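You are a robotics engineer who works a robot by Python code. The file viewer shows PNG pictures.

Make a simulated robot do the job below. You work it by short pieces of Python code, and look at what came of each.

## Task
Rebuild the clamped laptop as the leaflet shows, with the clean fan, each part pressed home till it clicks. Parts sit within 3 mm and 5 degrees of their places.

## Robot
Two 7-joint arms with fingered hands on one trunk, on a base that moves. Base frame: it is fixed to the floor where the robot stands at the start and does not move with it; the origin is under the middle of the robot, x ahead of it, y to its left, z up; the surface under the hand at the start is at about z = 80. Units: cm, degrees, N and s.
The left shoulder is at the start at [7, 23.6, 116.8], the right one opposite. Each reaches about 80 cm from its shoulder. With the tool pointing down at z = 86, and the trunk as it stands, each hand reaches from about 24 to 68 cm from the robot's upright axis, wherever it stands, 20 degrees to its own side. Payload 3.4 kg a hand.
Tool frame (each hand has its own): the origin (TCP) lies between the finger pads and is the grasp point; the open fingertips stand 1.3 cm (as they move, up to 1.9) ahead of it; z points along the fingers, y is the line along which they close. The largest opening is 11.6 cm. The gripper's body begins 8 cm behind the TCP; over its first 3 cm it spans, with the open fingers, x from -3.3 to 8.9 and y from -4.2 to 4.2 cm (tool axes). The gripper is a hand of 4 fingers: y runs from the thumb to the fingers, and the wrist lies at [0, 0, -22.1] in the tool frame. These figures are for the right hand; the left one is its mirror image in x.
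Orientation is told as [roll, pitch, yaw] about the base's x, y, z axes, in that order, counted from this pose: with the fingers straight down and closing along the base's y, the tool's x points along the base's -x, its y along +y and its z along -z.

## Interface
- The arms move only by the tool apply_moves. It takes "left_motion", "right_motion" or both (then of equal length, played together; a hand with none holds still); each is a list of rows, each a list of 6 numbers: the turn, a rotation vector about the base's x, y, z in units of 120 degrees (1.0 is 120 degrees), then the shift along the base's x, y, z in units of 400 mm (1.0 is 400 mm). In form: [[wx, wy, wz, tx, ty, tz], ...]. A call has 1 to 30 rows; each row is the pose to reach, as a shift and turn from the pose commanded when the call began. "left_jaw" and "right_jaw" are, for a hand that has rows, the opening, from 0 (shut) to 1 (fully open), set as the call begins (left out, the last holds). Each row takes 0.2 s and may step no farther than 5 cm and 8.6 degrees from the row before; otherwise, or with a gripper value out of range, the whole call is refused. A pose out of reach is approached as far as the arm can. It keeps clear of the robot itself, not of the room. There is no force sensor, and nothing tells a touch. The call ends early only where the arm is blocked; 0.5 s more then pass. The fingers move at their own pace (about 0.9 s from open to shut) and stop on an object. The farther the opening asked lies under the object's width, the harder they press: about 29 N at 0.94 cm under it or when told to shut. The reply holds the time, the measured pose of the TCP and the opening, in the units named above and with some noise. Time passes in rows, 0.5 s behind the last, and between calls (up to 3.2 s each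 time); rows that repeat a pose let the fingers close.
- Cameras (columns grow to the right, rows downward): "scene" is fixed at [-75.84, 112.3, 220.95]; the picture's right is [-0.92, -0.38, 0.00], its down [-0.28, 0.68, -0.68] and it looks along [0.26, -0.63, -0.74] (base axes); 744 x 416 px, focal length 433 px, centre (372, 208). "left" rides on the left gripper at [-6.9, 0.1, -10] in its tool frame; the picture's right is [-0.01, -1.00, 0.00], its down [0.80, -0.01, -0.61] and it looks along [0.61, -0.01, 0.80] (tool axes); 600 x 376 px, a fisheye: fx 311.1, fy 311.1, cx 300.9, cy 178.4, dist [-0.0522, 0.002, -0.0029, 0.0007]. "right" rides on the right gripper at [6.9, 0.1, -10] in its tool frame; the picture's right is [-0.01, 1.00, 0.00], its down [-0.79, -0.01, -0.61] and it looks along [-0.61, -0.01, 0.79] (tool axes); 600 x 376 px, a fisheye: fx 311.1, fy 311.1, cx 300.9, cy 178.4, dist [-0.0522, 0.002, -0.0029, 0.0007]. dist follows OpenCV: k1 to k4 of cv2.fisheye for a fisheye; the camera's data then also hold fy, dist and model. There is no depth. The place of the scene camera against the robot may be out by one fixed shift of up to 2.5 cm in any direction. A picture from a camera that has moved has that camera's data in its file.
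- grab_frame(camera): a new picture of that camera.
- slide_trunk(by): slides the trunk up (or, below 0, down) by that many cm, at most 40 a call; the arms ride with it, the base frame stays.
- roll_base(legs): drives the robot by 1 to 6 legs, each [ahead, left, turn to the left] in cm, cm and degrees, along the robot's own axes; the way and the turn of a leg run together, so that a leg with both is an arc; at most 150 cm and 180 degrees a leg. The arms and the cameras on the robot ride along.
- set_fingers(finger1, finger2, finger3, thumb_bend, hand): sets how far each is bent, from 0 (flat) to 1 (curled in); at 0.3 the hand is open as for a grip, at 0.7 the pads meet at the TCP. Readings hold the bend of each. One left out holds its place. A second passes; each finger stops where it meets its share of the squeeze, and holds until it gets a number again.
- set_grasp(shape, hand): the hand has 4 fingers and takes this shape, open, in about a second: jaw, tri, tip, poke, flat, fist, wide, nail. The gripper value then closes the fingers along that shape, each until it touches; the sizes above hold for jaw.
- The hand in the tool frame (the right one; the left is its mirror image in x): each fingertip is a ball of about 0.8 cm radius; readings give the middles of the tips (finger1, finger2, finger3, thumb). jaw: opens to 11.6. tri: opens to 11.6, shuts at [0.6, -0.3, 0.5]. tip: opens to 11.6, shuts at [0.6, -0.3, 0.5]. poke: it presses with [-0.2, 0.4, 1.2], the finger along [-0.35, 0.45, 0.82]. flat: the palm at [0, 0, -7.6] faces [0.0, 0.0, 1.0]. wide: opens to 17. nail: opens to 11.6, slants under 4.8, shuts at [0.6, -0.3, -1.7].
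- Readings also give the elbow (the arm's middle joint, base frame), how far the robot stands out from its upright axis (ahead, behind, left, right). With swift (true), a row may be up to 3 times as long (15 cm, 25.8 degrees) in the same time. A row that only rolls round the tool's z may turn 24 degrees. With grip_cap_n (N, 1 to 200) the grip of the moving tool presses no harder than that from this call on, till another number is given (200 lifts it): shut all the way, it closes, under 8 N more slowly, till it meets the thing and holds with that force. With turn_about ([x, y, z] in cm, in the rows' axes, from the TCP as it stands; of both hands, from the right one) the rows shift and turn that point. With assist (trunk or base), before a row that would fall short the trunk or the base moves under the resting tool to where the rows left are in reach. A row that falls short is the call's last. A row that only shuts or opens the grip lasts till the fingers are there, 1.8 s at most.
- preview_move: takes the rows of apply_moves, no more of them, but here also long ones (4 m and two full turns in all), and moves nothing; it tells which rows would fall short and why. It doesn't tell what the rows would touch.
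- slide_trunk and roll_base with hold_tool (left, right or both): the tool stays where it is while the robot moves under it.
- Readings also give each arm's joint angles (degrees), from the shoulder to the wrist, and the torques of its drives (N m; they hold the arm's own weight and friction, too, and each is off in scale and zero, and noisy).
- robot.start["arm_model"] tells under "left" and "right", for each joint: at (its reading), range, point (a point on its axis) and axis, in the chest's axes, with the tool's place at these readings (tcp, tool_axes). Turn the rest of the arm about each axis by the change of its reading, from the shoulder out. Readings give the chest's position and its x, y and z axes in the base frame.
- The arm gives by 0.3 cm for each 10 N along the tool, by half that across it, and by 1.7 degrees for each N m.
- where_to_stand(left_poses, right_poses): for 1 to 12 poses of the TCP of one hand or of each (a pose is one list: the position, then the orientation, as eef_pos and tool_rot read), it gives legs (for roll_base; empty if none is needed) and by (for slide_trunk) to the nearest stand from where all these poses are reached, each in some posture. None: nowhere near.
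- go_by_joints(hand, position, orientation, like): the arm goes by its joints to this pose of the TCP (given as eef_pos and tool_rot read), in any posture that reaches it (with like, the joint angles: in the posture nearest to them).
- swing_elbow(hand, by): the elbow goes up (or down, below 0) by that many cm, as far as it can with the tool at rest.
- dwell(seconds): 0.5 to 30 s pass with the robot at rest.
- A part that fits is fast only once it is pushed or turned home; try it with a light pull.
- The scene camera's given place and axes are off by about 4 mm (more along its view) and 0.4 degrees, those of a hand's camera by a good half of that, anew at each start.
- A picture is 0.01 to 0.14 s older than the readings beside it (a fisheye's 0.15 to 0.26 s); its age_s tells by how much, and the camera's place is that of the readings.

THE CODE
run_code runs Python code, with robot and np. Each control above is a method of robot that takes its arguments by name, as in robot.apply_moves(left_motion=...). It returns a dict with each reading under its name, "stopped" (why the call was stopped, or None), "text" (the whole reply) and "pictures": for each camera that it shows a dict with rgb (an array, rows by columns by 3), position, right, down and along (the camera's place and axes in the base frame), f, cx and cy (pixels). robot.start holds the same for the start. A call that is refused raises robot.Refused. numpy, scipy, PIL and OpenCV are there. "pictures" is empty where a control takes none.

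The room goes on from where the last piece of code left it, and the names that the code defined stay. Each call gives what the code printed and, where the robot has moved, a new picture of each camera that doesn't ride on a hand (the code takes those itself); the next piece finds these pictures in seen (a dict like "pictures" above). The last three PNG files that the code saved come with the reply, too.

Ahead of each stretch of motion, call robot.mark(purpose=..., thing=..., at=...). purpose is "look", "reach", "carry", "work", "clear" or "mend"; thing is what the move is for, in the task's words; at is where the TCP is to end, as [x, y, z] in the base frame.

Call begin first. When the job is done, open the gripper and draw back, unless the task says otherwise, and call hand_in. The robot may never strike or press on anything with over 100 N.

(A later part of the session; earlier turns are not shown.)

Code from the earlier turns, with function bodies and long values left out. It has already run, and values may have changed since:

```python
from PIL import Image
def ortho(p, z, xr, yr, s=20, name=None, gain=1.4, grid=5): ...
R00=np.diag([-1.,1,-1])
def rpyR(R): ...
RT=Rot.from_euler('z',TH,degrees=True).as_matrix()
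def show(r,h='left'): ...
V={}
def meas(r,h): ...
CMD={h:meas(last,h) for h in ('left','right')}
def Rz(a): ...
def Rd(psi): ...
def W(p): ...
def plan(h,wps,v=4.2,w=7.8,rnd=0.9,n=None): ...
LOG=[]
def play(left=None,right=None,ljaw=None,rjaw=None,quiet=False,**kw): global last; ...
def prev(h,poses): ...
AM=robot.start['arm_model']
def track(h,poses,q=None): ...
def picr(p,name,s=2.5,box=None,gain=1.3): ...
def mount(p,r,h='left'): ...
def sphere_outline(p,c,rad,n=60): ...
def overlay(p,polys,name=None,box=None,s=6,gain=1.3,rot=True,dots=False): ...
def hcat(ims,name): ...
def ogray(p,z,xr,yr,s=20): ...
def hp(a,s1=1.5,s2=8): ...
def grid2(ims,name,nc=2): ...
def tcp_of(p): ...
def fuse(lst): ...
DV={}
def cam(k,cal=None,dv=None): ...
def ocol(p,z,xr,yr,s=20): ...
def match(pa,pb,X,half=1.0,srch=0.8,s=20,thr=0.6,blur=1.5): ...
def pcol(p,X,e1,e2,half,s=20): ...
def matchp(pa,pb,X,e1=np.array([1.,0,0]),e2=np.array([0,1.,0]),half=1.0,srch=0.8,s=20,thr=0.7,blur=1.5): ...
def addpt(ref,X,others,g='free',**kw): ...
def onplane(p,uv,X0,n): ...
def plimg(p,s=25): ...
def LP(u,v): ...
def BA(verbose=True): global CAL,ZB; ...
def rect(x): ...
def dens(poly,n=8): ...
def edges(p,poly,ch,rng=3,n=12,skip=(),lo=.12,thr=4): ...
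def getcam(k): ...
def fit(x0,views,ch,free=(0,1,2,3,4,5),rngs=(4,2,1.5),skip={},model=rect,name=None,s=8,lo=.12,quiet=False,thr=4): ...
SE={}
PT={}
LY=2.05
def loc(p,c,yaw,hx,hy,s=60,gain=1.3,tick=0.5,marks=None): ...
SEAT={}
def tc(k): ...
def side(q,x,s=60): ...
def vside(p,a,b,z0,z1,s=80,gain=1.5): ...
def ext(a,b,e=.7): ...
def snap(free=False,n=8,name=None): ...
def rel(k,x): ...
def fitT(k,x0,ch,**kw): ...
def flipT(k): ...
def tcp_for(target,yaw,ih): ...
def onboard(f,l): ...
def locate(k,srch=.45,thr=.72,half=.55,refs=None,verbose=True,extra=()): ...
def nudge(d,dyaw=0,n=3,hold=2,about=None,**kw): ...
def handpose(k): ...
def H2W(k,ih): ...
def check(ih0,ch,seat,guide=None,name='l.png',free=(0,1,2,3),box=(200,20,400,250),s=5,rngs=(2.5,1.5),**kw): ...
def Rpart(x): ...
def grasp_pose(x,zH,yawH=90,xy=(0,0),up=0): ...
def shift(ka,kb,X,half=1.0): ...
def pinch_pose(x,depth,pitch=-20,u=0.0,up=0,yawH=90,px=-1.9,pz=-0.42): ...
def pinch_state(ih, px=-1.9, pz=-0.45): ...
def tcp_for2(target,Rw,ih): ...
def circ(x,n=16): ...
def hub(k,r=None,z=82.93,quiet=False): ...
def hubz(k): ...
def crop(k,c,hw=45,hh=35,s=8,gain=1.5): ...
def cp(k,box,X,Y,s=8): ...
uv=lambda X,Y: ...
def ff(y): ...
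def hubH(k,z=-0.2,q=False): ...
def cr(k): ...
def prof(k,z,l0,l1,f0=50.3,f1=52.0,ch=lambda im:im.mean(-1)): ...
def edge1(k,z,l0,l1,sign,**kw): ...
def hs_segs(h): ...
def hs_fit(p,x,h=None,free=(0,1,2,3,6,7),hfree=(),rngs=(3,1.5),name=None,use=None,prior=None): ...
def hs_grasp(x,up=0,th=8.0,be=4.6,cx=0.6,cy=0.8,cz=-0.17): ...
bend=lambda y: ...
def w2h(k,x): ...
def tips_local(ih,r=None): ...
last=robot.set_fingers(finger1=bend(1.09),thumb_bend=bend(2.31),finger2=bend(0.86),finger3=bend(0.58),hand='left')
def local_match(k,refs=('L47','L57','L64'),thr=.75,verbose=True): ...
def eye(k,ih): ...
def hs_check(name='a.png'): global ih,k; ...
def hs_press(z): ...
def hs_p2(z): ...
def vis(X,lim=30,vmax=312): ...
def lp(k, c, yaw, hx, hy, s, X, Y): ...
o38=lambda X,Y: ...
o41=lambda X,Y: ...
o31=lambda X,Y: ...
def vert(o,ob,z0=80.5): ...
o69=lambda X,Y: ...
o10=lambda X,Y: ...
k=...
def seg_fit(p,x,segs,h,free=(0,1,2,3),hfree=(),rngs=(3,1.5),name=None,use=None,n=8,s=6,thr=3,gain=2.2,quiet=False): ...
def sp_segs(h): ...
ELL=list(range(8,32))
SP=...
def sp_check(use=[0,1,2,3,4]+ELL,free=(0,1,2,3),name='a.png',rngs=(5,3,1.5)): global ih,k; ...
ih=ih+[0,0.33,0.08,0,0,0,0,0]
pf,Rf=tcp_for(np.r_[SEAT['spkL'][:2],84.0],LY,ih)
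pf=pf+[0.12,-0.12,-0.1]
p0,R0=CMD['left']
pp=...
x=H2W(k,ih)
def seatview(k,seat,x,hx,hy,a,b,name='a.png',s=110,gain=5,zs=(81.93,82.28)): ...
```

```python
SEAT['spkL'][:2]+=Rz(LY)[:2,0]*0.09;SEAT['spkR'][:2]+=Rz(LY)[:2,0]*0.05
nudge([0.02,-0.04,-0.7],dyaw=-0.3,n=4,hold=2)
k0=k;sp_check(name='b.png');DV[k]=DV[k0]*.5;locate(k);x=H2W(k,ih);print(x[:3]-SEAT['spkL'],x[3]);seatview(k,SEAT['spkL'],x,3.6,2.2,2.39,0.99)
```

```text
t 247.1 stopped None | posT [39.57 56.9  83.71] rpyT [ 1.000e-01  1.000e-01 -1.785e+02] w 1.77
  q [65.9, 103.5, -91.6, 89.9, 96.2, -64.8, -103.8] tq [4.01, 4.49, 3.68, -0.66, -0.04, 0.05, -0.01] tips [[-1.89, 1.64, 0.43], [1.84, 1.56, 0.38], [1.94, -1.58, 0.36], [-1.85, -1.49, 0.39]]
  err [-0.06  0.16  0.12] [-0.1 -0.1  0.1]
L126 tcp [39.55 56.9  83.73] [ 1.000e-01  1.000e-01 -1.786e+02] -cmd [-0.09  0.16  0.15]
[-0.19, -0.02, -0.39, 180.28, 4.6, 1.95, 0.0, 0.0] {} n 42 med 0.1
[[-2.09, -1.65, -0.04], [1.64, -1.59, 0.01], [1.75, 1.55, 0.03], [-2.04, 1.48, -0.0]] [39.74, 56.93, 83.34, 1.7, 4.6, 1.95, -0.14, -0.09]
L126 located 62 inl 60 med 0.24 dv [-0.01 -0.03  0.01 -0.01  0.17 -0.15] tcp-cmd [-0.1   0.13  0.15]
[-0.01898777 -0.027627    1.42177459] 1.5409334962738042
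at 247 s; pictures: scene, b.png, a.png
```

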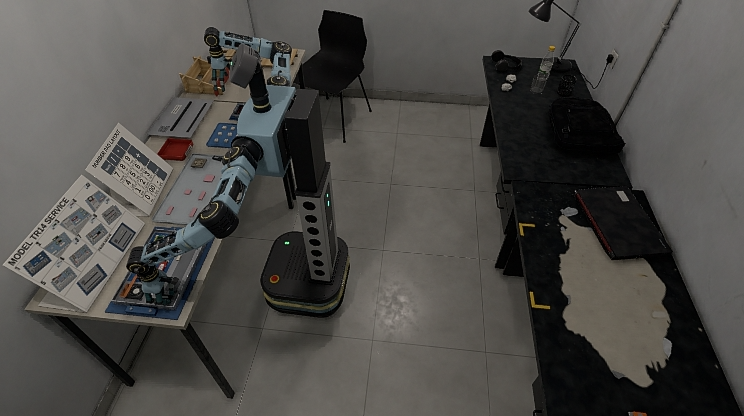

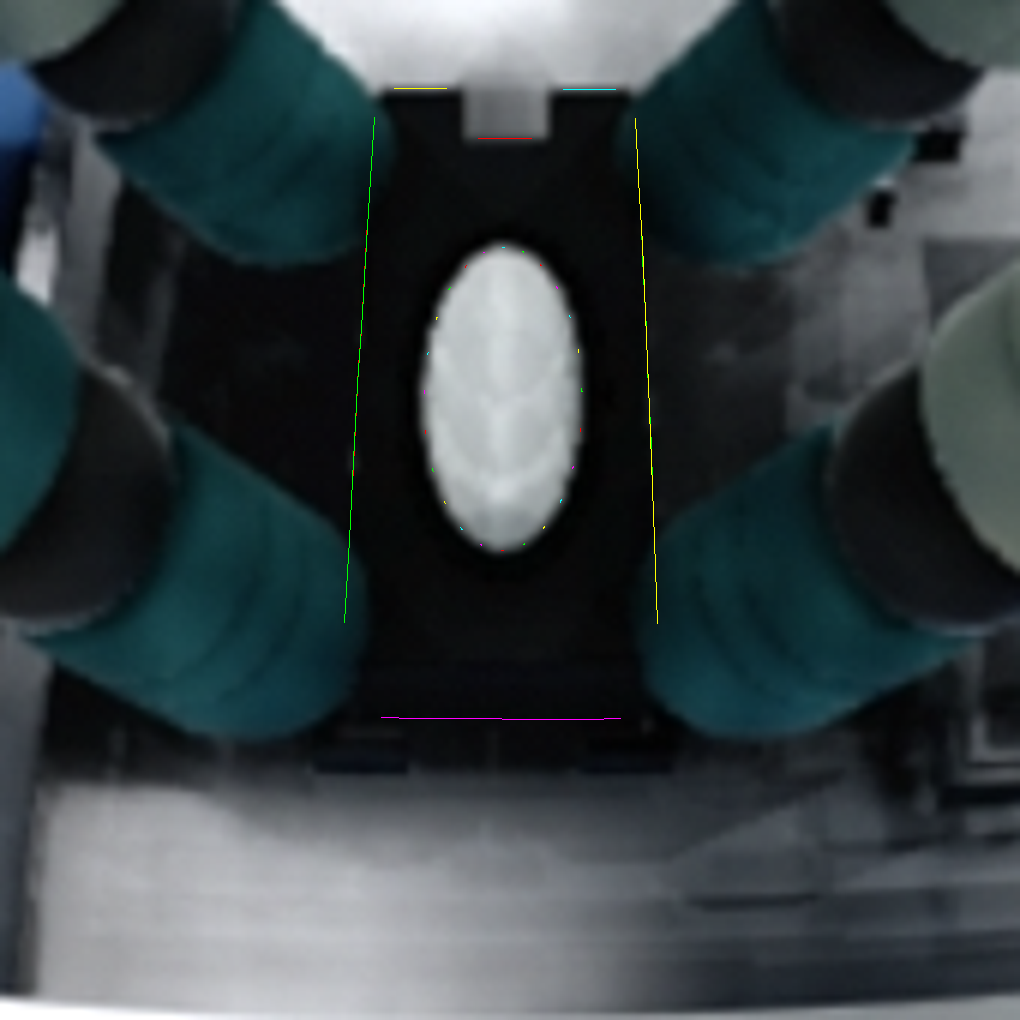

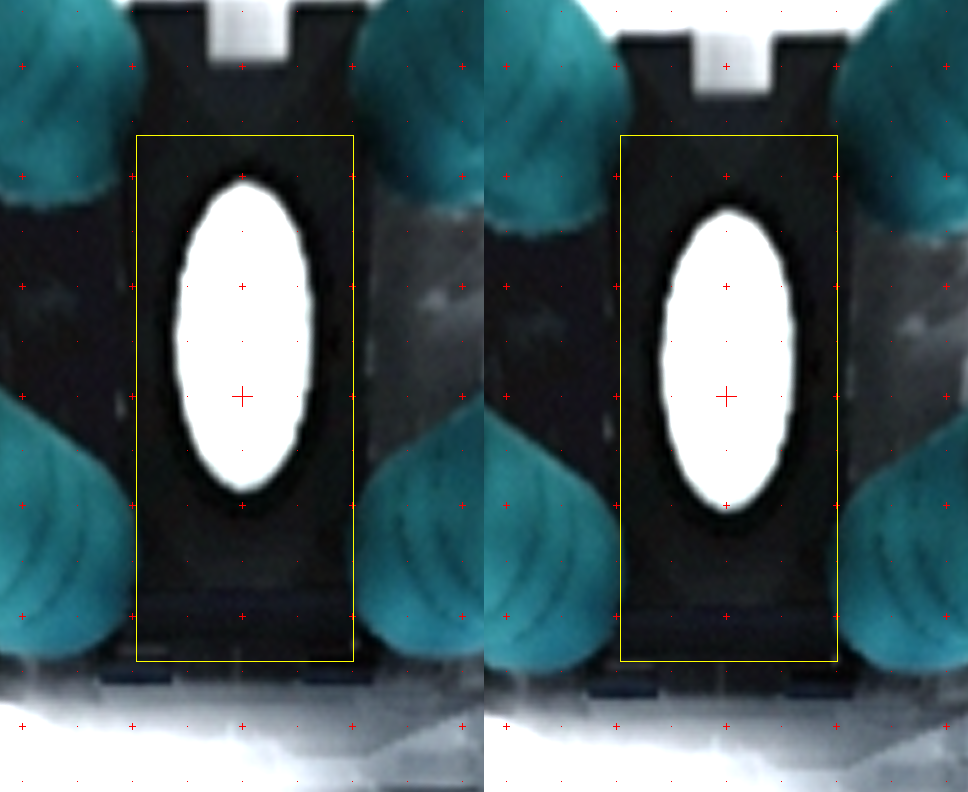

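```python
nudge([0.01,0.02,-0.4],n=3,hold=1)
k0=k;sp_check(name='b.png');DV[k]=DV[k0];locate(k);x=H2W(k,ih);print(x[:3]-SEAT['spkL'],x[3])
if x[2]<83.22 and np.abs(x[:2]-SEAT['spkL'][:2]).max()<0.15:
    play(left=[CMD['left']]*3,ljaw=0.235,grip_cap_n=20)
    k0=k;sp_check(name='b.png',use=[2,3,4,6,7]+ELL,free=(0,1,2,3,6,7));DV[k]=DV[k0];locate(k);x=H2W(k,ih);print(x[:3]-SEAT['spkL'],x[3:])
seatview(k,SEAT['spkL'],x,3.6,2.2,2.39,0.99)
```

```text
t 248.2 stopped None | posT [39.58 56.75 83.34] rpyT [ 1.000e-01  1.000e-01 -1.785e+02] w 1.78
  q [65.6, 103.2, -92.0, 89.7, 96.2, -64.2, -103.8] tq [3.33, 4.08, 3.5, -0.46, 0.16, -0.13, -0.08] tips [[-1.89, 1.64, 0.43], [1.84, 1.56, 0.38], [1.9, -1.7, 0.43], [-1.85, -1.49, 0.39]]
  err [-0.07 -0.    0.15] [-0.1 -0.1  0.1]
L127 tcp [39.52 56.8  83.41] [ 1.000e-01  0.000e+00 -1.785e+02] -cmd [-0.13  0.05  0.23]
[-0.24, -0.06, -0.43, 180.67, 4.6, 1.95, 0.0, 0.0] {} n 42 med 0.09
[[-2.15, -1.68, -0.0], [1.58, -1.64, 0.05], [1.68, 1.62, -0.0], [-2.07, 1.45, 0.04]] [39.75, 56.87, 82.99, 2.19, 4.6, 1.95, -0.1, -0.04]
L127 located 54 inl 54 med 0.21 dv [ 0.    0.02 -0.05  0.04  0.07 -0.11] tcp-cmd [-0.13  0.07  0.18]
[ 0.00462015 -0.02988553  1.00957376] 2.0762235270975418
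t 249.5 stopped None | posT [39.56 56.76 83.29] rpyT [ 1.000e-01  1.000e-01 -1.785e+02] w 2.63
  q [65.6, 103.1, -92.1, 89.6, 96.3, -64.1, -103.9] tq [4.57, 4.79, 3.78, -0.46, 0.06, -0.01, -0.03] tips [[-1.88, 2.1, 0.48], [1.8, 2.08, 0.5], [1.78, -2.06, 0.45], [-1.94, -2.07, 0.51]]
  err [-0.09  0.    0.1 ] [-0.1 -0.1  0.1]
L128 tcp [39.51 56.8  83.36] [ 1.000e-01  0.000e+00 -1.785e+02] -cmd [-0.14  0.05  0.18]
[-0.22, -0.05, -0.27, 180.54, 4.6, 1.95, 0.09, 0.65] {} n 45 med 0.1
[[-2.11, -2.14, -0.23], [1.57, -2.15, -0.21], [1.59, 1.99, -0.17], [-2.13, 2.03, -0.27]] [39.72, 56.86, 83.09, 2.03, 4.6, 1.95, -0.03, 0.63]
L128 located 56 inl 55 med 0.19 dv [ 0.03  0.02 -0.06  0.05  0.1  -0.17] tcp-cmd [-0.11  0.07  0.12]
[ 2.56703438e-05 -3.82516221e-02  1.10558008e+00] [1.8658582  4.6        1.95       0.02522663 0.73226656]
at 250 s; pictures: scene, b.png, a.png
```

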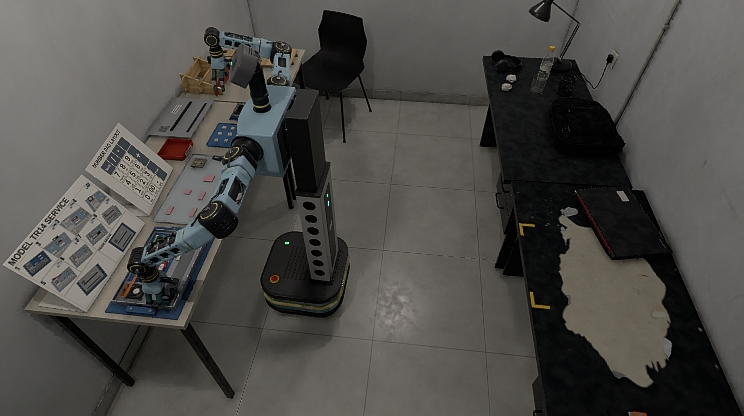

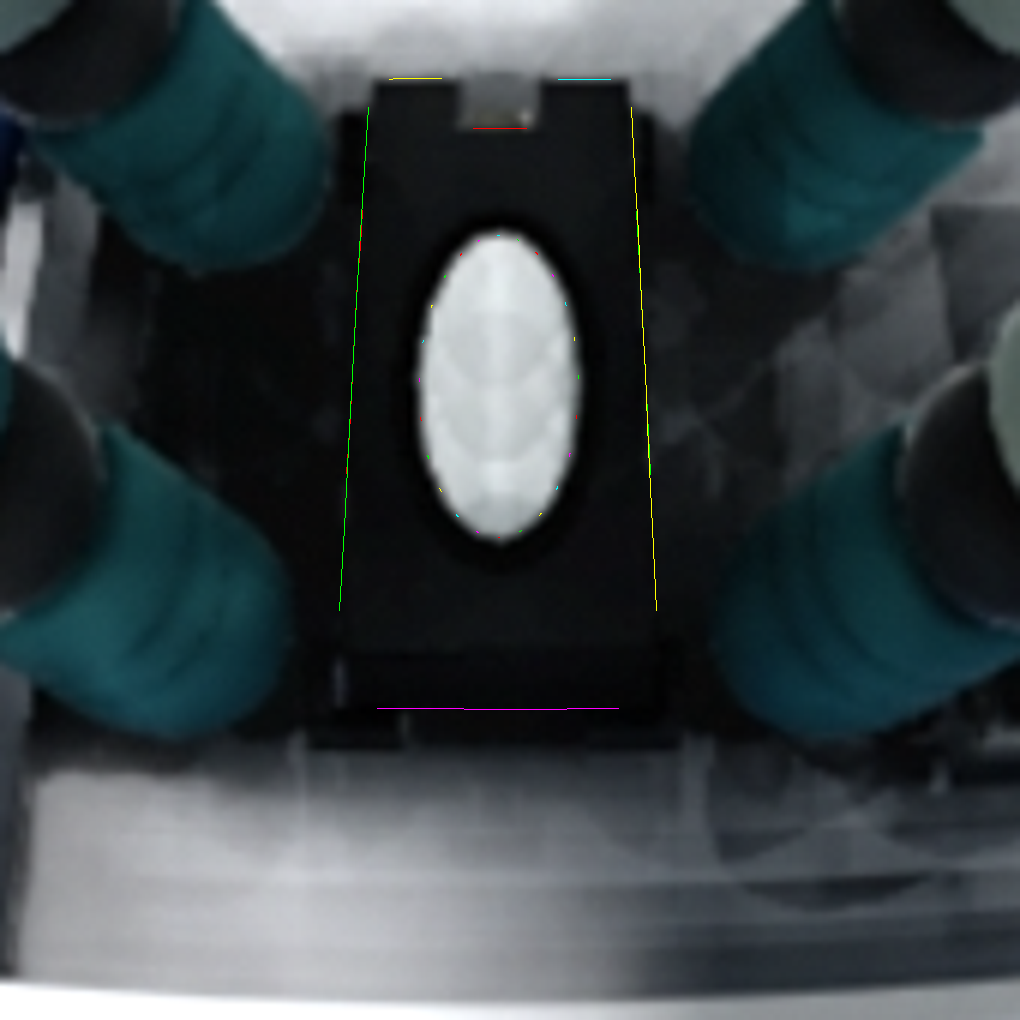

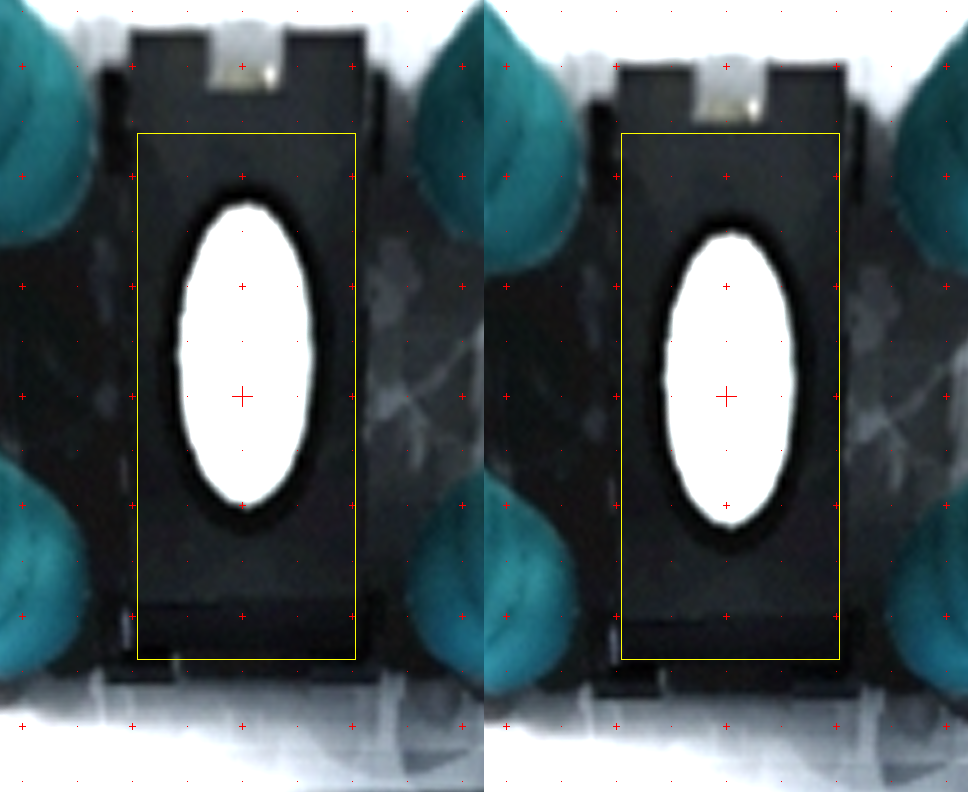

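```python
robot.mark(purpose='work',thing='speaker',at=W(SEAT['spkL']+[0,0,2.1]))
def ellz(k,seat,guess):
    x0=w2h(k,np.r_[seat[:2],guess,LY,4.6,1.95,0,0]);e,_=seg_fit(flipT(k),x0,sp_segs,SP,free=(0,1,2),use=[2,3,4,6,7]+ELL,rngs=(4,2,1.5),quiet=True)
    x=H2W(k,e);c=cam(k)['position'];d=x[:3]-c;t=((seat[:2]-c[:2])@d[:2])/(d[:2]@d[:2]);return np.round(x[:3],2),round((c+t*d)[2],2)
print(ellz(k,SEAT['spkL'],83.05))
p0,R0=CMD['left'];c=p0[:2]+[0.06,0.03]
play(left=plan('left',[(np.r_[c,84.55],R0,1.0)],rnd=0.4),quiet=True)
play(left=[(np.r_[c,z],R0) for z in (84.55,84.55,84.45,84.2,83.95,83.7,83.4,83.1,82.9,82.85,82.85)],ljaw=0.0,grip_cap_n=30)
k0=k;k=snap();DV[k]=DV[k0];locate(k);picr(V[k],'a.png',s=6,box=(215,35,385,215),gain=3)
play(left=[(np.r_[c,z],R0) for z in (83.5,84.1,84.4)],quiet=True)
play(left=[(np.r_[c,z],R0) for z in (84.4,84.4,84.0,83.5,83.2,83.2,83.2)],ljaw=0.235)
k0=k;k=snap();DV[k]=DV[k0];locate(k);print(ellz(k,SEAT['spkL'],82.85));picr(V[k],'b.png',s=6,box=(215,45,385,215),gain=2.4)
```

```text
(array([39.8 , 56.88, 82.95]), np.float64(83.02))
t 253.6 stopped None | posT [39.8  56.82 84.23] rpyT [  -0.4    0.9 -178.2] w 0.0
  q [65.5, 103.5, -91.0, 89.7, 96.3, -64.3, -103.8] tq [-7.59, -0.1, -3.83, 3.76, 0.74, -1.6, -0.2] tips [[-1.85, 0.51, 0.47], [1.91, 0.65, 0.4], [1.88, -0.31, 0.47], [-1.89, -0.41, 0.33]]
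  err [0.09 0.04 1.38] [ 0.4 -0.9  0.4]
L129 tcp [39.66 56.84 84.29] [  -0.4    0.9 -178.2] -cmd [-0.04  0.06  1.44]
L129 located 65 inl 63 med 0.26 dv [-0.01  0.   -0.04 -0.03  0.22 -0.18] tcp-cmd [-0.05  0.06  1.39]
t 256.8 stopped None | posT [39.55 56.82 83.2 ] rpyT [ 1.000e-01  0.000e+00 -1.785e+02] w 2.58
  q [64.6, 103.0, -91.3, 89.7, 96.4, -63.9, -103.8] tq [4.94, 5.21, 3.81, -0.47, 0.0, -0.03, -0.03] tips [[-1.93, 2.11, 0.56], [1.97, 2.17, 0.45], [1.88, -2.12, 0.48], [-1.86, -2.06, 0.47]]
  err [-0.15  0.04 -0.  ] [-0.1 -0.   0.1]
L130 tcp [39.51 56.77 83.26] [ 1.000e-01  1.000e-01 -1.786e+02] -cmd [-0.2  -0.01  0.06]
L130 located 56 inl 56 med 0.22 dv [ 0.06  0.    0.01 -0.01  0.18 -0.06] tcp-cmd [-0.14 -0.01  0.07]
(array([39.78, 56.92, 82.86]), np.float64(82.91))
at 257 s; pictures: scene, a.png, b.png
```

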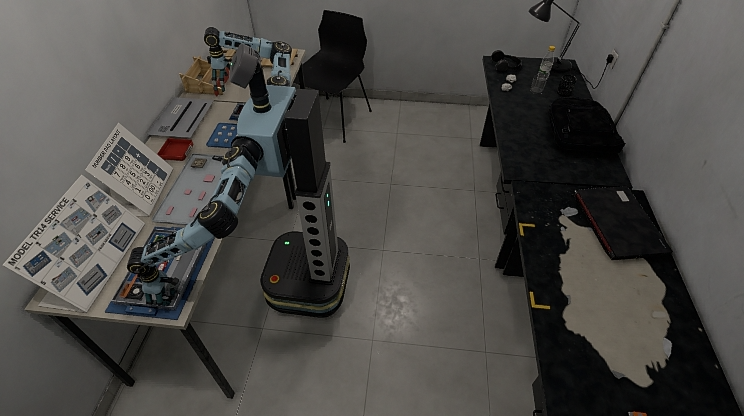

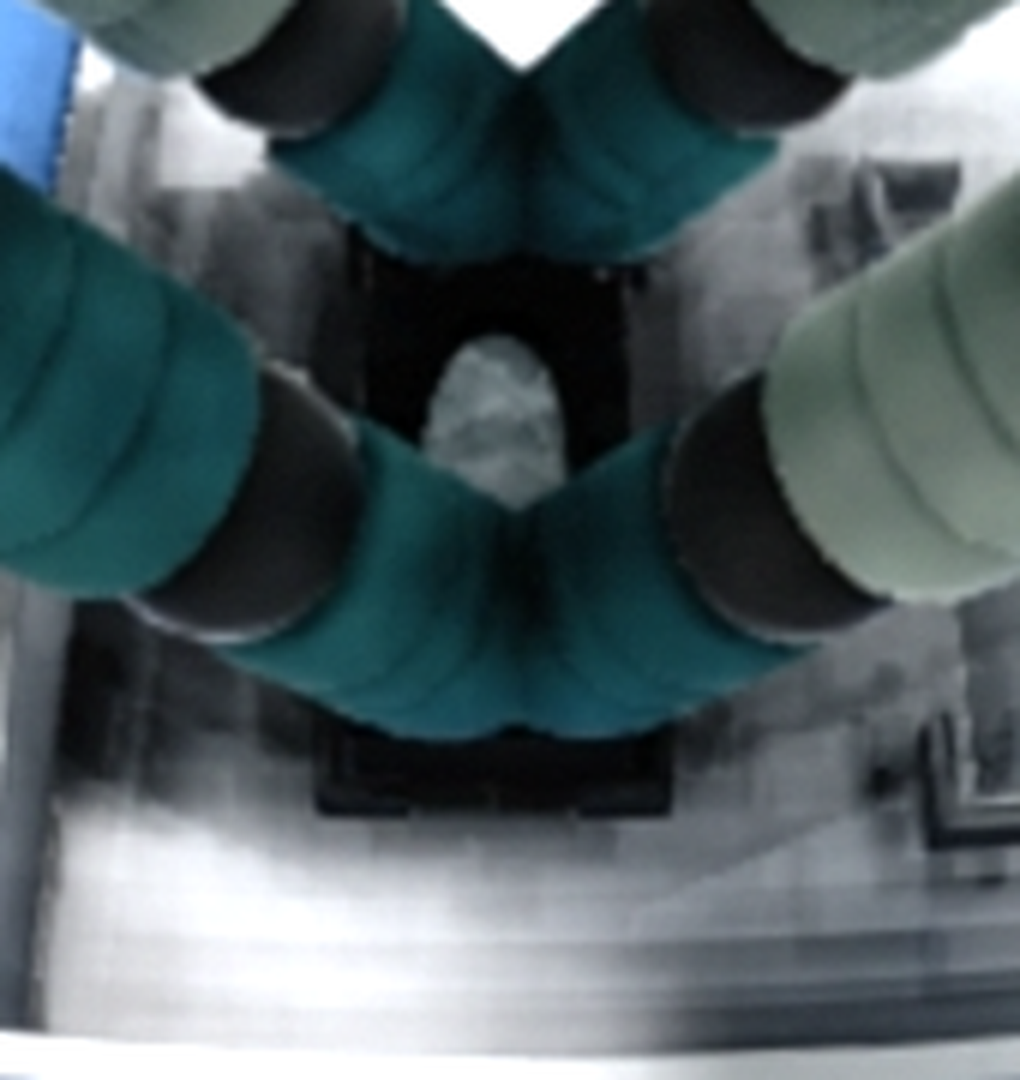

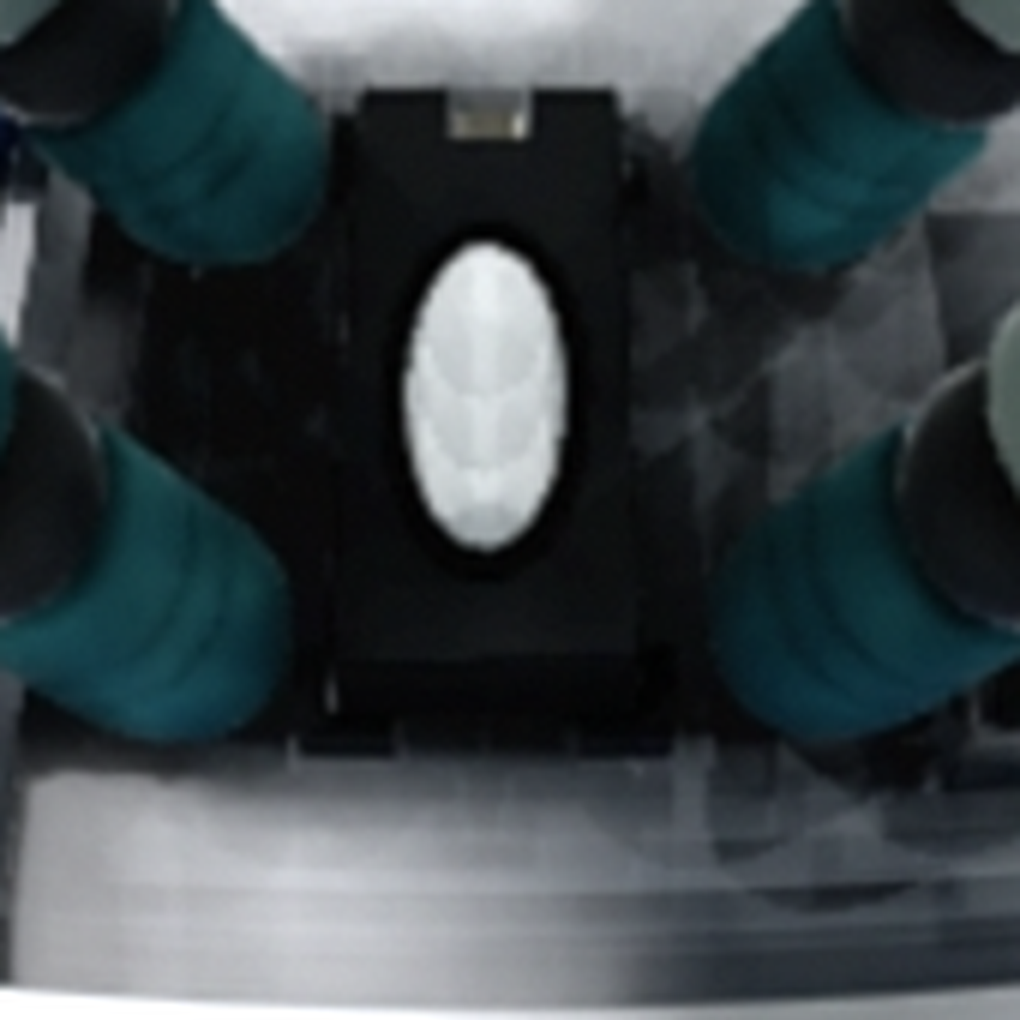

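```python
play(left=[CMD['left']]*5,ljaw=0.0,grip_cap_n=4)
k0=k;k=snap();DV[k]=DV[k0];locate(k);print(ellz(k,SEAT['spkL'],82.85))
nudge([0,0,0.3],n=2,hold=2)
k1=k;k=snap();DV[k]=DV[k0];locate(k);print(ellz(k,SEAT['spkL'],82.85))
def cr2(k,box=(235,55,365,215),s=5,gain=3):return Image.fromarray(np.clip(V[k]['rgb']*gain,0,255).astype(np.uint8)).crop(box).rotate(180).resize(((box[2]-box[0])*s,(box[3]-box[1])*s),Image.BICUBIC)
hcat([cr2(k1),cr2(k)],'a.png')
```

```text
t 258.2 stopped None | posT [39.63 56.84 83.24] rpyT [ 1.000e-01 -1.000e-01 -1.786e+02] w 1.66
  q [64.7, 103.0, -91.3, 89.6, 96.4, -64.0, -103.8] tq [4.63, 4.74, 4.08, 0.92, 0.48, -0.19, 0.08] tips [[-1.86, 1.62, 0.36], [1.85, 1.64, 0.37], [1.85, -1.75, 0.5], [-1.93, -1.62, 0.51]]
  err [-0.08  0.06  0.04] [-0.1  0.1  0. ]
L131 tcp [39.65 56.8  83.3 ] [ 1.000e-01 -0.000e+00 -1.786e+02] -cmd [-0.05  0.02  0.1 ]
L131 located 54 inl 53 med 0.23 dv [-0.06  0.06 -0.04  0.02  0.09 -0.11] tcp-cmd [-0.12  0.07  0.07]
(array([39.85, 56.93, 82.8 ]), np.float64(82.95))
t 259.1 stopped None | posT [39.63 56.88 83.29] rpyT [ 1.000e-01  0.000e+00 -1.786e+02] w 1.62
  q [64.7, 103.2, -91.2, 89.6, 96.5, -64.1, -104.0] tq [5.82, 5.49, 4.85, -0.76, 0.07, 0.02, -0.03] tips [[-1.96, 1.59, 0.51], [1.85, 1.64, 0.37], [1.86, -1.59, 0.54], [-1.93, -1.62, 0.51]]
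  err [-0.08  0.1  -0.21] [-0.1 -0.   0. ]
L132 tcp [39.65 56.84 83.35] [   0.2    0.  -178.6] -cmd [-0.06  0.06 -0.15]
L132 located 58 inl 57 med 0.23 dv [-0.04  0.07 -0.02  0.    0.18 -0.22] tcp-cmd [-0.1   0.12 -0.17]
(array([39.83, 56.94, 82.86]), np.float64(82.99))
at 259 s; pictures: scene, a.png
```

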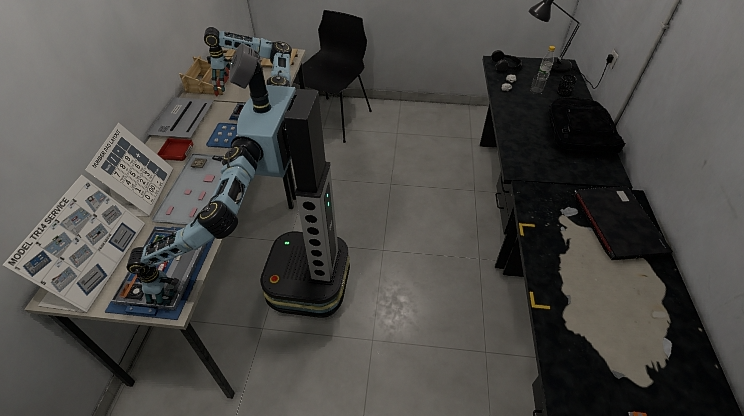

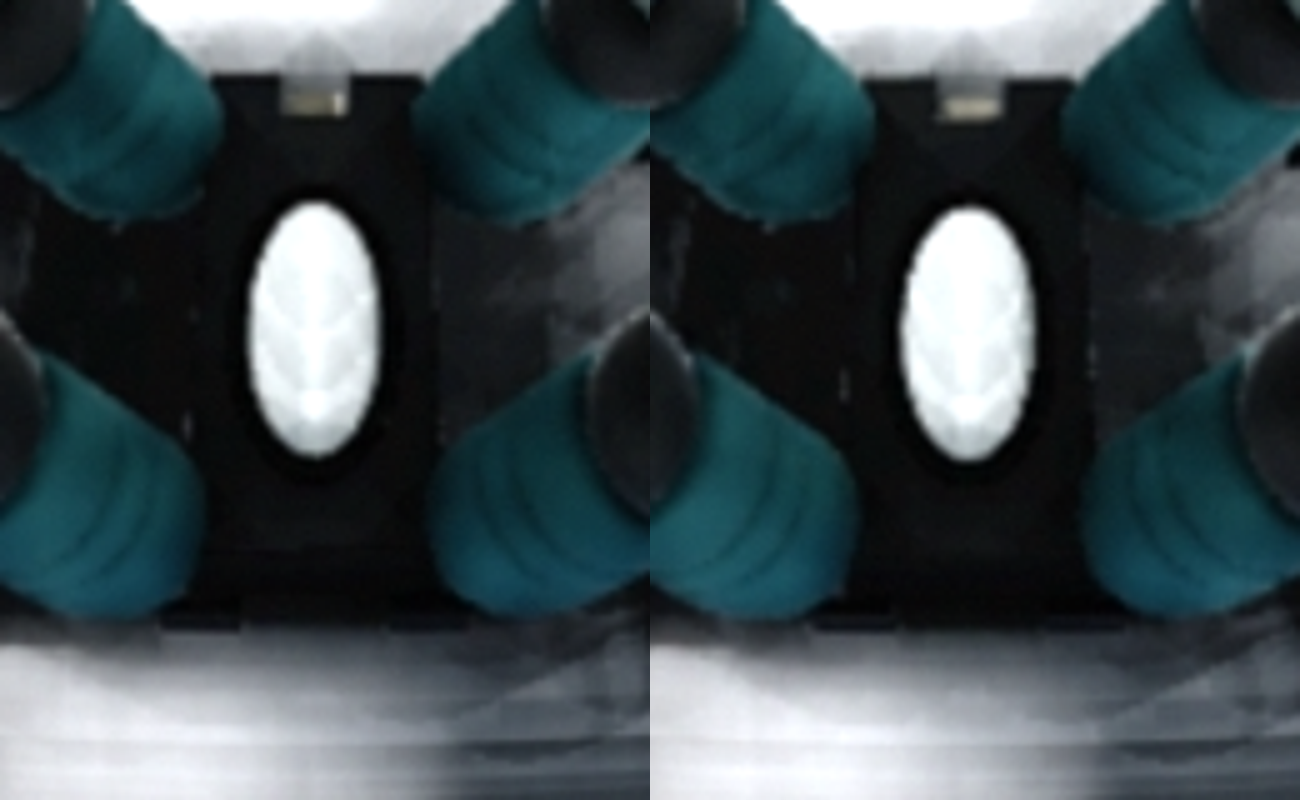

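```python
xs2=[]
for kk in ['L41','L42','L37','L27']:
    e,_=seg_fit(cam(kk),np.r_[51.3,-20.15,81.42,166,4.78,1.98,0,0],sp_segs,SP,free=(0,1,3),use=ELL,rngs=(4,2,1.5));xs2.append(e)
PT['spk2']=np.mean(xs2,0);print(np.round(PT['spk2'],2))
def end_pinch(x,up=0,dy=3.5,px=-1.9,depth=0.05):
    Rp=Rpart(x);RH=Rp@Rz(90+dy)
    c=x[:3]+Rp@np.array([-0.04,-3.0*np.tan(np.radians(dy))*1.0*(-1)*(-1),-depth+up])
    return c-RH@np.array([px,0,-0.47]),RH@R00
pg,Rg=end_pinch(PT['spk2']);RH=Rg@R00.T
for s_ in(1,-1):print(np.round(pg+RH@[-1.9,3.5*s_,-.47],2),np.round(pg+RH@[1.9,3.5*s_,-.47],2),np.round(Rpart(PT['spk2']).T@(pg+RH@[-1.9,3.05*s_,-.47]-PT['spk2'][:3]),2))
print(pg,rpyR(Rg))
p0,R0=CMD['left']
pp=plan('left',[(p0+[0,0,3.5],R0,2),(np.array([44,30,88.5]),Rd(-150)),(pg+[0,8,6],Rg),(pg+[0,0,3.5],Rg),(pg+[0,0,1.6],Rg,1.5)]);q,e=track('left',pp);print(len(pp),q,e)
sv=CMD['left'];CMD['left']=(pg,Rg);pp2=plan('left',[(pg+[0,0,5],Rg),(np.array([46,5,88]),Rd(-185)),(np.array([40.6,32.2,86]),Rd(-268)),(np.array([40.6,32.2,83.4]),Rd(-268))]);CMD['left']=sv
print(len(pp2),track('left',pp2,q))
```

```text
[51.33, -20.22, 81.42, 166.85, 4.78, 1.98, 0.0, 0.0] {} n 24 med 0.14
[51.28, -20.24, 81.42, 167.32, 4.78, 1.98, 0.0, 0.0] {} n 24 med 0.1
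[51.32, -20.23, 81.42, 167.4, 4.78, 1.98, 0.0, 0.0] {} n 17 med 0.1
[51.51, -20.27, 81.42, 167.42, 4.78, 1.98, 0.0, 0.0] {} n 24 med 0.1
[ 51.36 -20.24  81.42 167.25   4.78   1.98   0.     0.  ]
[ 54.89 -20.63  81.37] [ 54.28 -24.38  81.37] [-3.08 -0.37 -0.05]
[ 47.99 -19.51  81.37] [ 47.37 -23.26  81.37] [ 3.    0.   -0.05]
[ 51.13414582 -21.94528915  81.84      ] [  0.           0.         -99.25127403]
24 [ 71.4 -23.  -90.   49.4  72.3 -84.2  63.8] 0.25
26 (array([  76.2,   96.1, -101.3,  130.8,   74.1,  -70.4, -140.9]), np.float64(0.3))
at 259 s; pictures: none, as the robot has not moved
```

```python
prev('left',pp)
print(AM['left']['range'])
allp=pp[::3]+[pp[-1],(pg,Rg)]+pp2[::2]+[pp2[-1]];print(len(allp));prev('left',allp)
print([(l['t'],l['left_joint angles'],np.round(RT.T@np.array(l['left_eef_pos']),1).tolist()) for l in LOG if (RT.T@np.array(l['left_eef_pos']))[1]<-13][::4])
```

```text
left hand would fall short: row 23, 24 (row 23: the arm would meet the robot's body; short by 0.9 cm and 0.0 degrees; the last pose is in reach with the trunk moved by -10.0 cm; with assist the robot looks for a place from which the rows are in reach)
left fingertips at the last pose, as now bent (base frame): [[56.6, -10.6, 83.0], [56.3, -6.8, 83.1], [53.1, -7.1, 83.0], [53.4, -10.9, 83.0]]
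[[-66.0, 170.0], [-23.0, 147.0], [-147.0, 147.0], [2.0, 144.0], [-164.0, 164.0], [-115.0, 115.0], [-172.0, 172.0]]
24
left hand would fall short: row 9, 10, 11 (row 9: the arm would meet the robot's body; short by 1.3 cm and 0.0 degrees; another posture of the arm reaches the last pose; with assist the robot looks for a place from which the rows are in reach)
left fingertips at the last pose, as now bent (base frame): [[29.5, 42.5, 82.9], [30.5, 38.8, 83.1], [33.6, 39.7, 82.9], [32.5, 43.4, 82.9]]
[(43.0, [70.6, -3.6, -93.7, 88.5, 76.5, -92.9, -62.5], [41.7, -13.1, 83.3]), (78.4, [71.6, -1.8, -93.0, 76.8, 72.4, -83.6, -74.8], [50.9, -13.3, 81.7])]
at 259 s; pictures: scene
```

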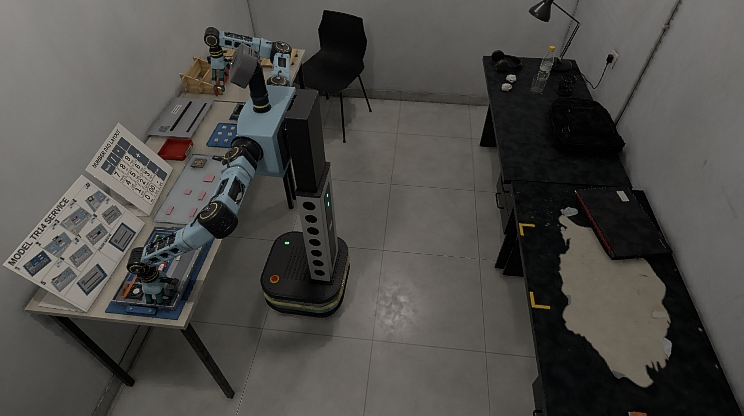

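```python
def pose6(p,R): return [float(a) for a in np.r_[RT@np.array(p),rpyR(RT@R)]]
P=[pose6(pg,Rg),pose6(pg+[0,0,4],Rg),pose6([40.6,32.2,83.4],Rd(-268)),pose6([40,8,82.3],Rd(-269)),pose6([40,43.6,82.9],Rd(-268))]
print(pose6(*CMD['left']),last['left_eef_pos'],last['left_tool_rot'])
print(robot.where_to_stand(left_poses=P)['text'])
print({kk:v for kk,v in last.items() if kk not in('pictures','text')})
```

```text
[24.78778789134315, 64.70111576366537, 83.49999999999999, 0.0, 0.0, -164.60026376684561] [24.69, 64.78, 83.29] [0.1, 0.0, -164.6]
legs: [[0.0, -15.0, 0.0]]
by: 0.0
{'stopped': None, 't': 259.1, 'left_eef_pos': [24.69, 64.78, 83.29], 'left_tool_rot': [0.1, 0.0, -164.6], 'left_width': 1.62, 'left_shape': 'jaw', 'left_bend': [0.64, 0.65, 0.64, 0.65], 'left_fingertips': [[-1.96, 1.59, 0.51], [1.85, 1.64, 0.37], [1.86, -1.59, 0.54], [-1.93, -1.62, 0.51]], 'left_joint angles': [64.7, 103.2, -91.2, 89.6, 96.5, -64.1, -104.0], 'left_joint torques': [5.82, 5.49, 4.85, -0.76, 0.07, 0.02, -0.03], 'left_elbow': [1.9, 48.7, 118.72], 'right_eef_pos': [61.99, -33.8, 106.09], 'right_tool_rot': [0.1, 0.2, 13.8], 'right_width': 11.6, 'right_shape': 'jaw', 'right_bend': [0.3, 0.3, 0.3, 0.3], 'right_fingertips': [[1.94, 6.63, 0.46], [-1.98, 6.67, 0.43], [-1.87, -6.55, 0.52], [1.97, -6.65, 0.49]], 'right_joint angles': [100.3, 82.4, -81.8, 99.7, 94.8, -107.9, -71.4], 'right_joint torques': [8.44, -1.57, 6.27, -0.18, -0.14, 0.03, 0.06], 'right_elbow': [35.98, -47.08, 118.83], "left joints allow a turn about the tool's z of": [60.0, -270.0], 'trunk travel left (down, up)': [-67.5, 26.5], 'robot x, y, heading': [10.66, -1.71, 14.2], 'stands out': [46.2, 26.3, 66.4, 56.0], 'chest position': [10.82, -1.41, 117.01], 'chest axes': [[0.9691, 0.2465, -0.0018], [-0.2465, 0.9691, -0.0011],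 [0.0015, 0.0015, 1.0]]}
at 259 s; pictures: scene
```

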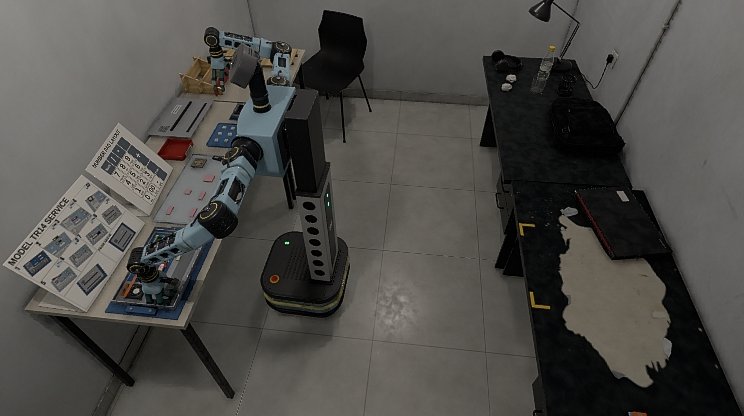

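```python
robot.mark(purpose='clear',thing='speaker',at=W([39.7,56.8,86]))
p0,R0=CMD['left']
play(left=[(p0+[0,0,-0.2],R0),(p0+[0,0,-0.2],R0)]+plan('left',[(p0+[0,0,2.4],R0,1.6)],rnd=0.5)+[(p0+[0,0,2.4],R0)],ljaw=0.235,grip_cap_n=20,quiet=True)
k0=k;k=snap();DV[k]=DV[k0];locate(k);ez=ellz(k,SEAT['spkL'],82.85);print(ez);picr(V[k],'b.png')
if ez[1]<83.1:
    robot.mark(purpose='reach',thing='speaker',at=W(pg))
    pp=plan('left',[(np.array([41,50,88.5]),Rd(-170)),(pg+[0,13,5.0],Rg)]);print(len(pp))
    play(left=pp,ljaw=0.466)
    last=robot.roll_base(legs=[[0,-13,0]]);print(last['text'][:400])
    for h in('left','right'):CMD[h]=meas(last,h)
    show(last);k=snap(name='a.png')
```

```text
L133 tcp [39.59 56.97 85.92] [ 1.000e-01 -0.000e+00 -1.786e+02] -cmd [-0.12  0.18  0.02]
L133 located 55 inl 55 med 0.21 dv [-0.02 -0.02 -0.17  0.09  0.02 -0.06] tcp-cmd [-0.13  0.16 -0.16]
(array([39.75, 56.99, 82.88]), np.float64(82.88))
18
t 265.5 stopped None | posT [51.16 -8.92 86.81] rpyT [  0.    0.1 -99.5] w 5.4
  q [69.7, 7.9, -82.4, 90.0, 69.8, -94.4, 70.4] tq [15.47, -0.85, 3.82, 2.56, 0.08, 0.08, -0.06] tips [[-1.91, 3.48, 0.5], [1.94, 3.51, 0.49], [1.91, -3.52, 0.53], [-1.92, -3.53, 0.49]]
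  err [ 0.03  0.02 -0.03] [ 0.1 -0.  -0.2]
t: 267.5
left_eef_pos: [54.91, -8.73, 86.91]
left_tool_rot: [0.1, 0.2, -85.4]
left_width: 5.4
left_shape: jaw
left_bend: [0.52, 0.51, 0.52, 0.51]
left_fingertips: [[-1.91, 3.48, 0.5], [1.94, 3.51, 0.49], [1.91, -3.52, 0.53], [-1.92, -3.53, 0.49]]
left_joint angles: [69.7, 8.1, -82.4, 90.2, 69.7, -94.4, 70.4]
left_joint torques: [15.84, -1.44, 4.05, 2.35, 0.07, -0.02, -0.03]
left_elbow: [39.84, 17.
t 267.5 stopped None | posT [ 51.17 -21.75  86.91] rpyT [  0.1   0.2 -99.4] w 5.4
  q [69.7, 8.1, -82.4, 90.2, 69.7, -94.4, 70.4] tq [15.84, -1.44, 4.05, 2.35, 0.07, -0.02, -0.03] tips [[-1.91, 3.48, 0.5], [1.94, 3.51, 0.49], [1.91, -3.52, 0.53], [-1.92, -3.53, 0.49]]
L134 tcp [ 51.11 -21.83  86.86] [  0.    0.1 -99.4] -cmd [-0.06 -0.08 -0.05]
at 268 s; pictures: scene, b.png, a.png
```

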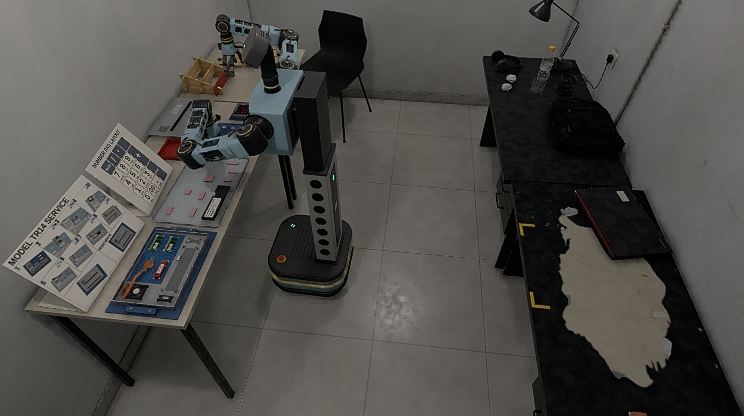

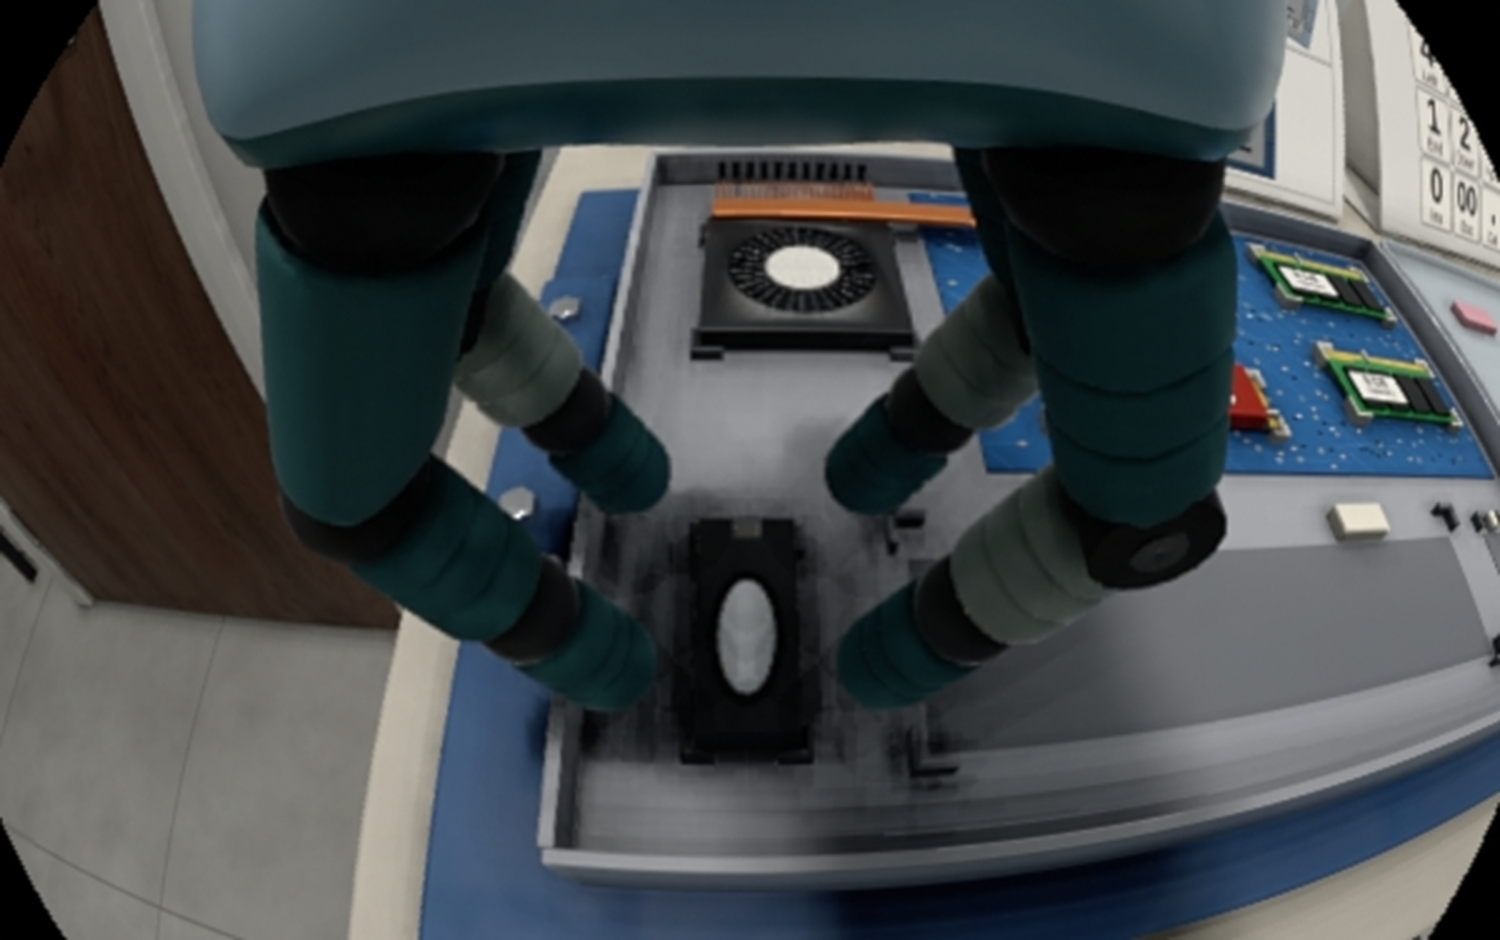

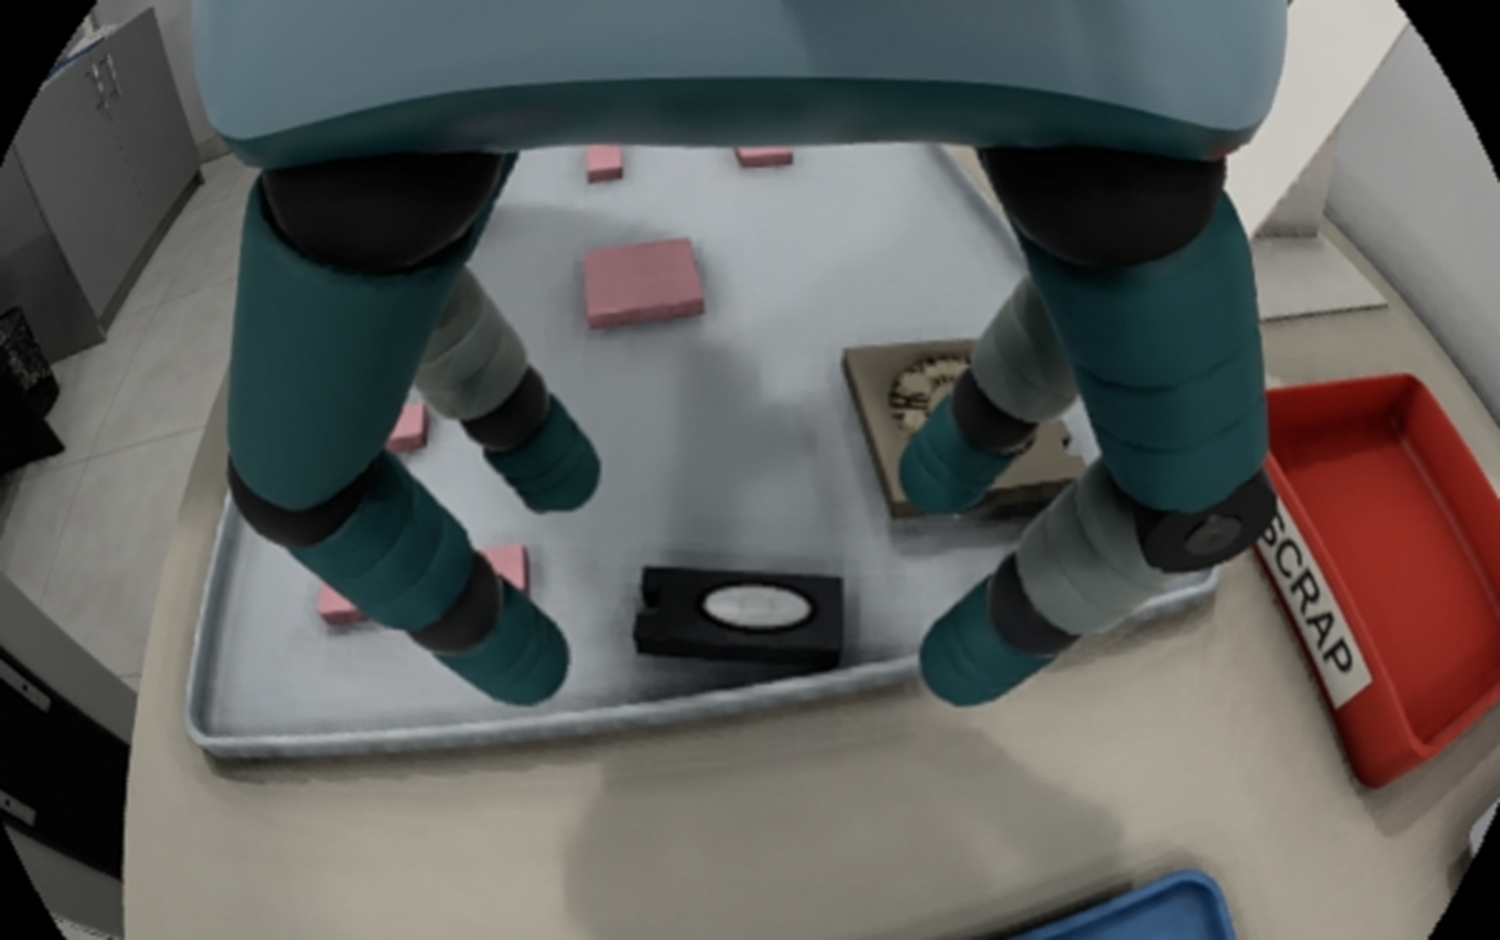

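```python
def sp_segs2(h):
    a,b,t=h['a'],h['b'],h['t'];O=(0,0,0);S=sp_segs(h)
    S[:8]=[((-2.1,-b,0),(2.1,-b,0),O,'dark'),((-2.1,b,-t),(2.1,b,-t),(0,b,0),'dark'),((a,.45,0),(a,.85,0),O,'dark'),((a,-.45,0),(a,-.85,0),O,'dark'),
       ((-a,-.8,0),(-a,.8,0),O,'dark'),((-a,b,-.1),(-a,b,-.7),O,'dark'),((a,b,-.1),(a,b,-.7),O,'dark'),((-1.5,-b,0),(1.5,-b,0),O,'dark')]
    return S
e,_=seg_fit(cam(k),PT['spk2'],sp_segs2,SP,free=(0,1,3),use=[0,2,3,4]+ELL,rngs=(8,4,1.5),name='b.png')
grid2([ortho(cam(kk),z,(46,58),(-26,-16),s=50,gain=2,grid=1) for kk,z in[(k,81.4),('L41',81.4),(k,81.1),('L41',81.1)]],'a.png',2)
```

```text
[51.22, -19.9, 81.42, 167.76, 4.78, 1.98, 0.0, 0.0] {} n 56 med 0.28
at 268 s; pictures: b.png, a.png
```

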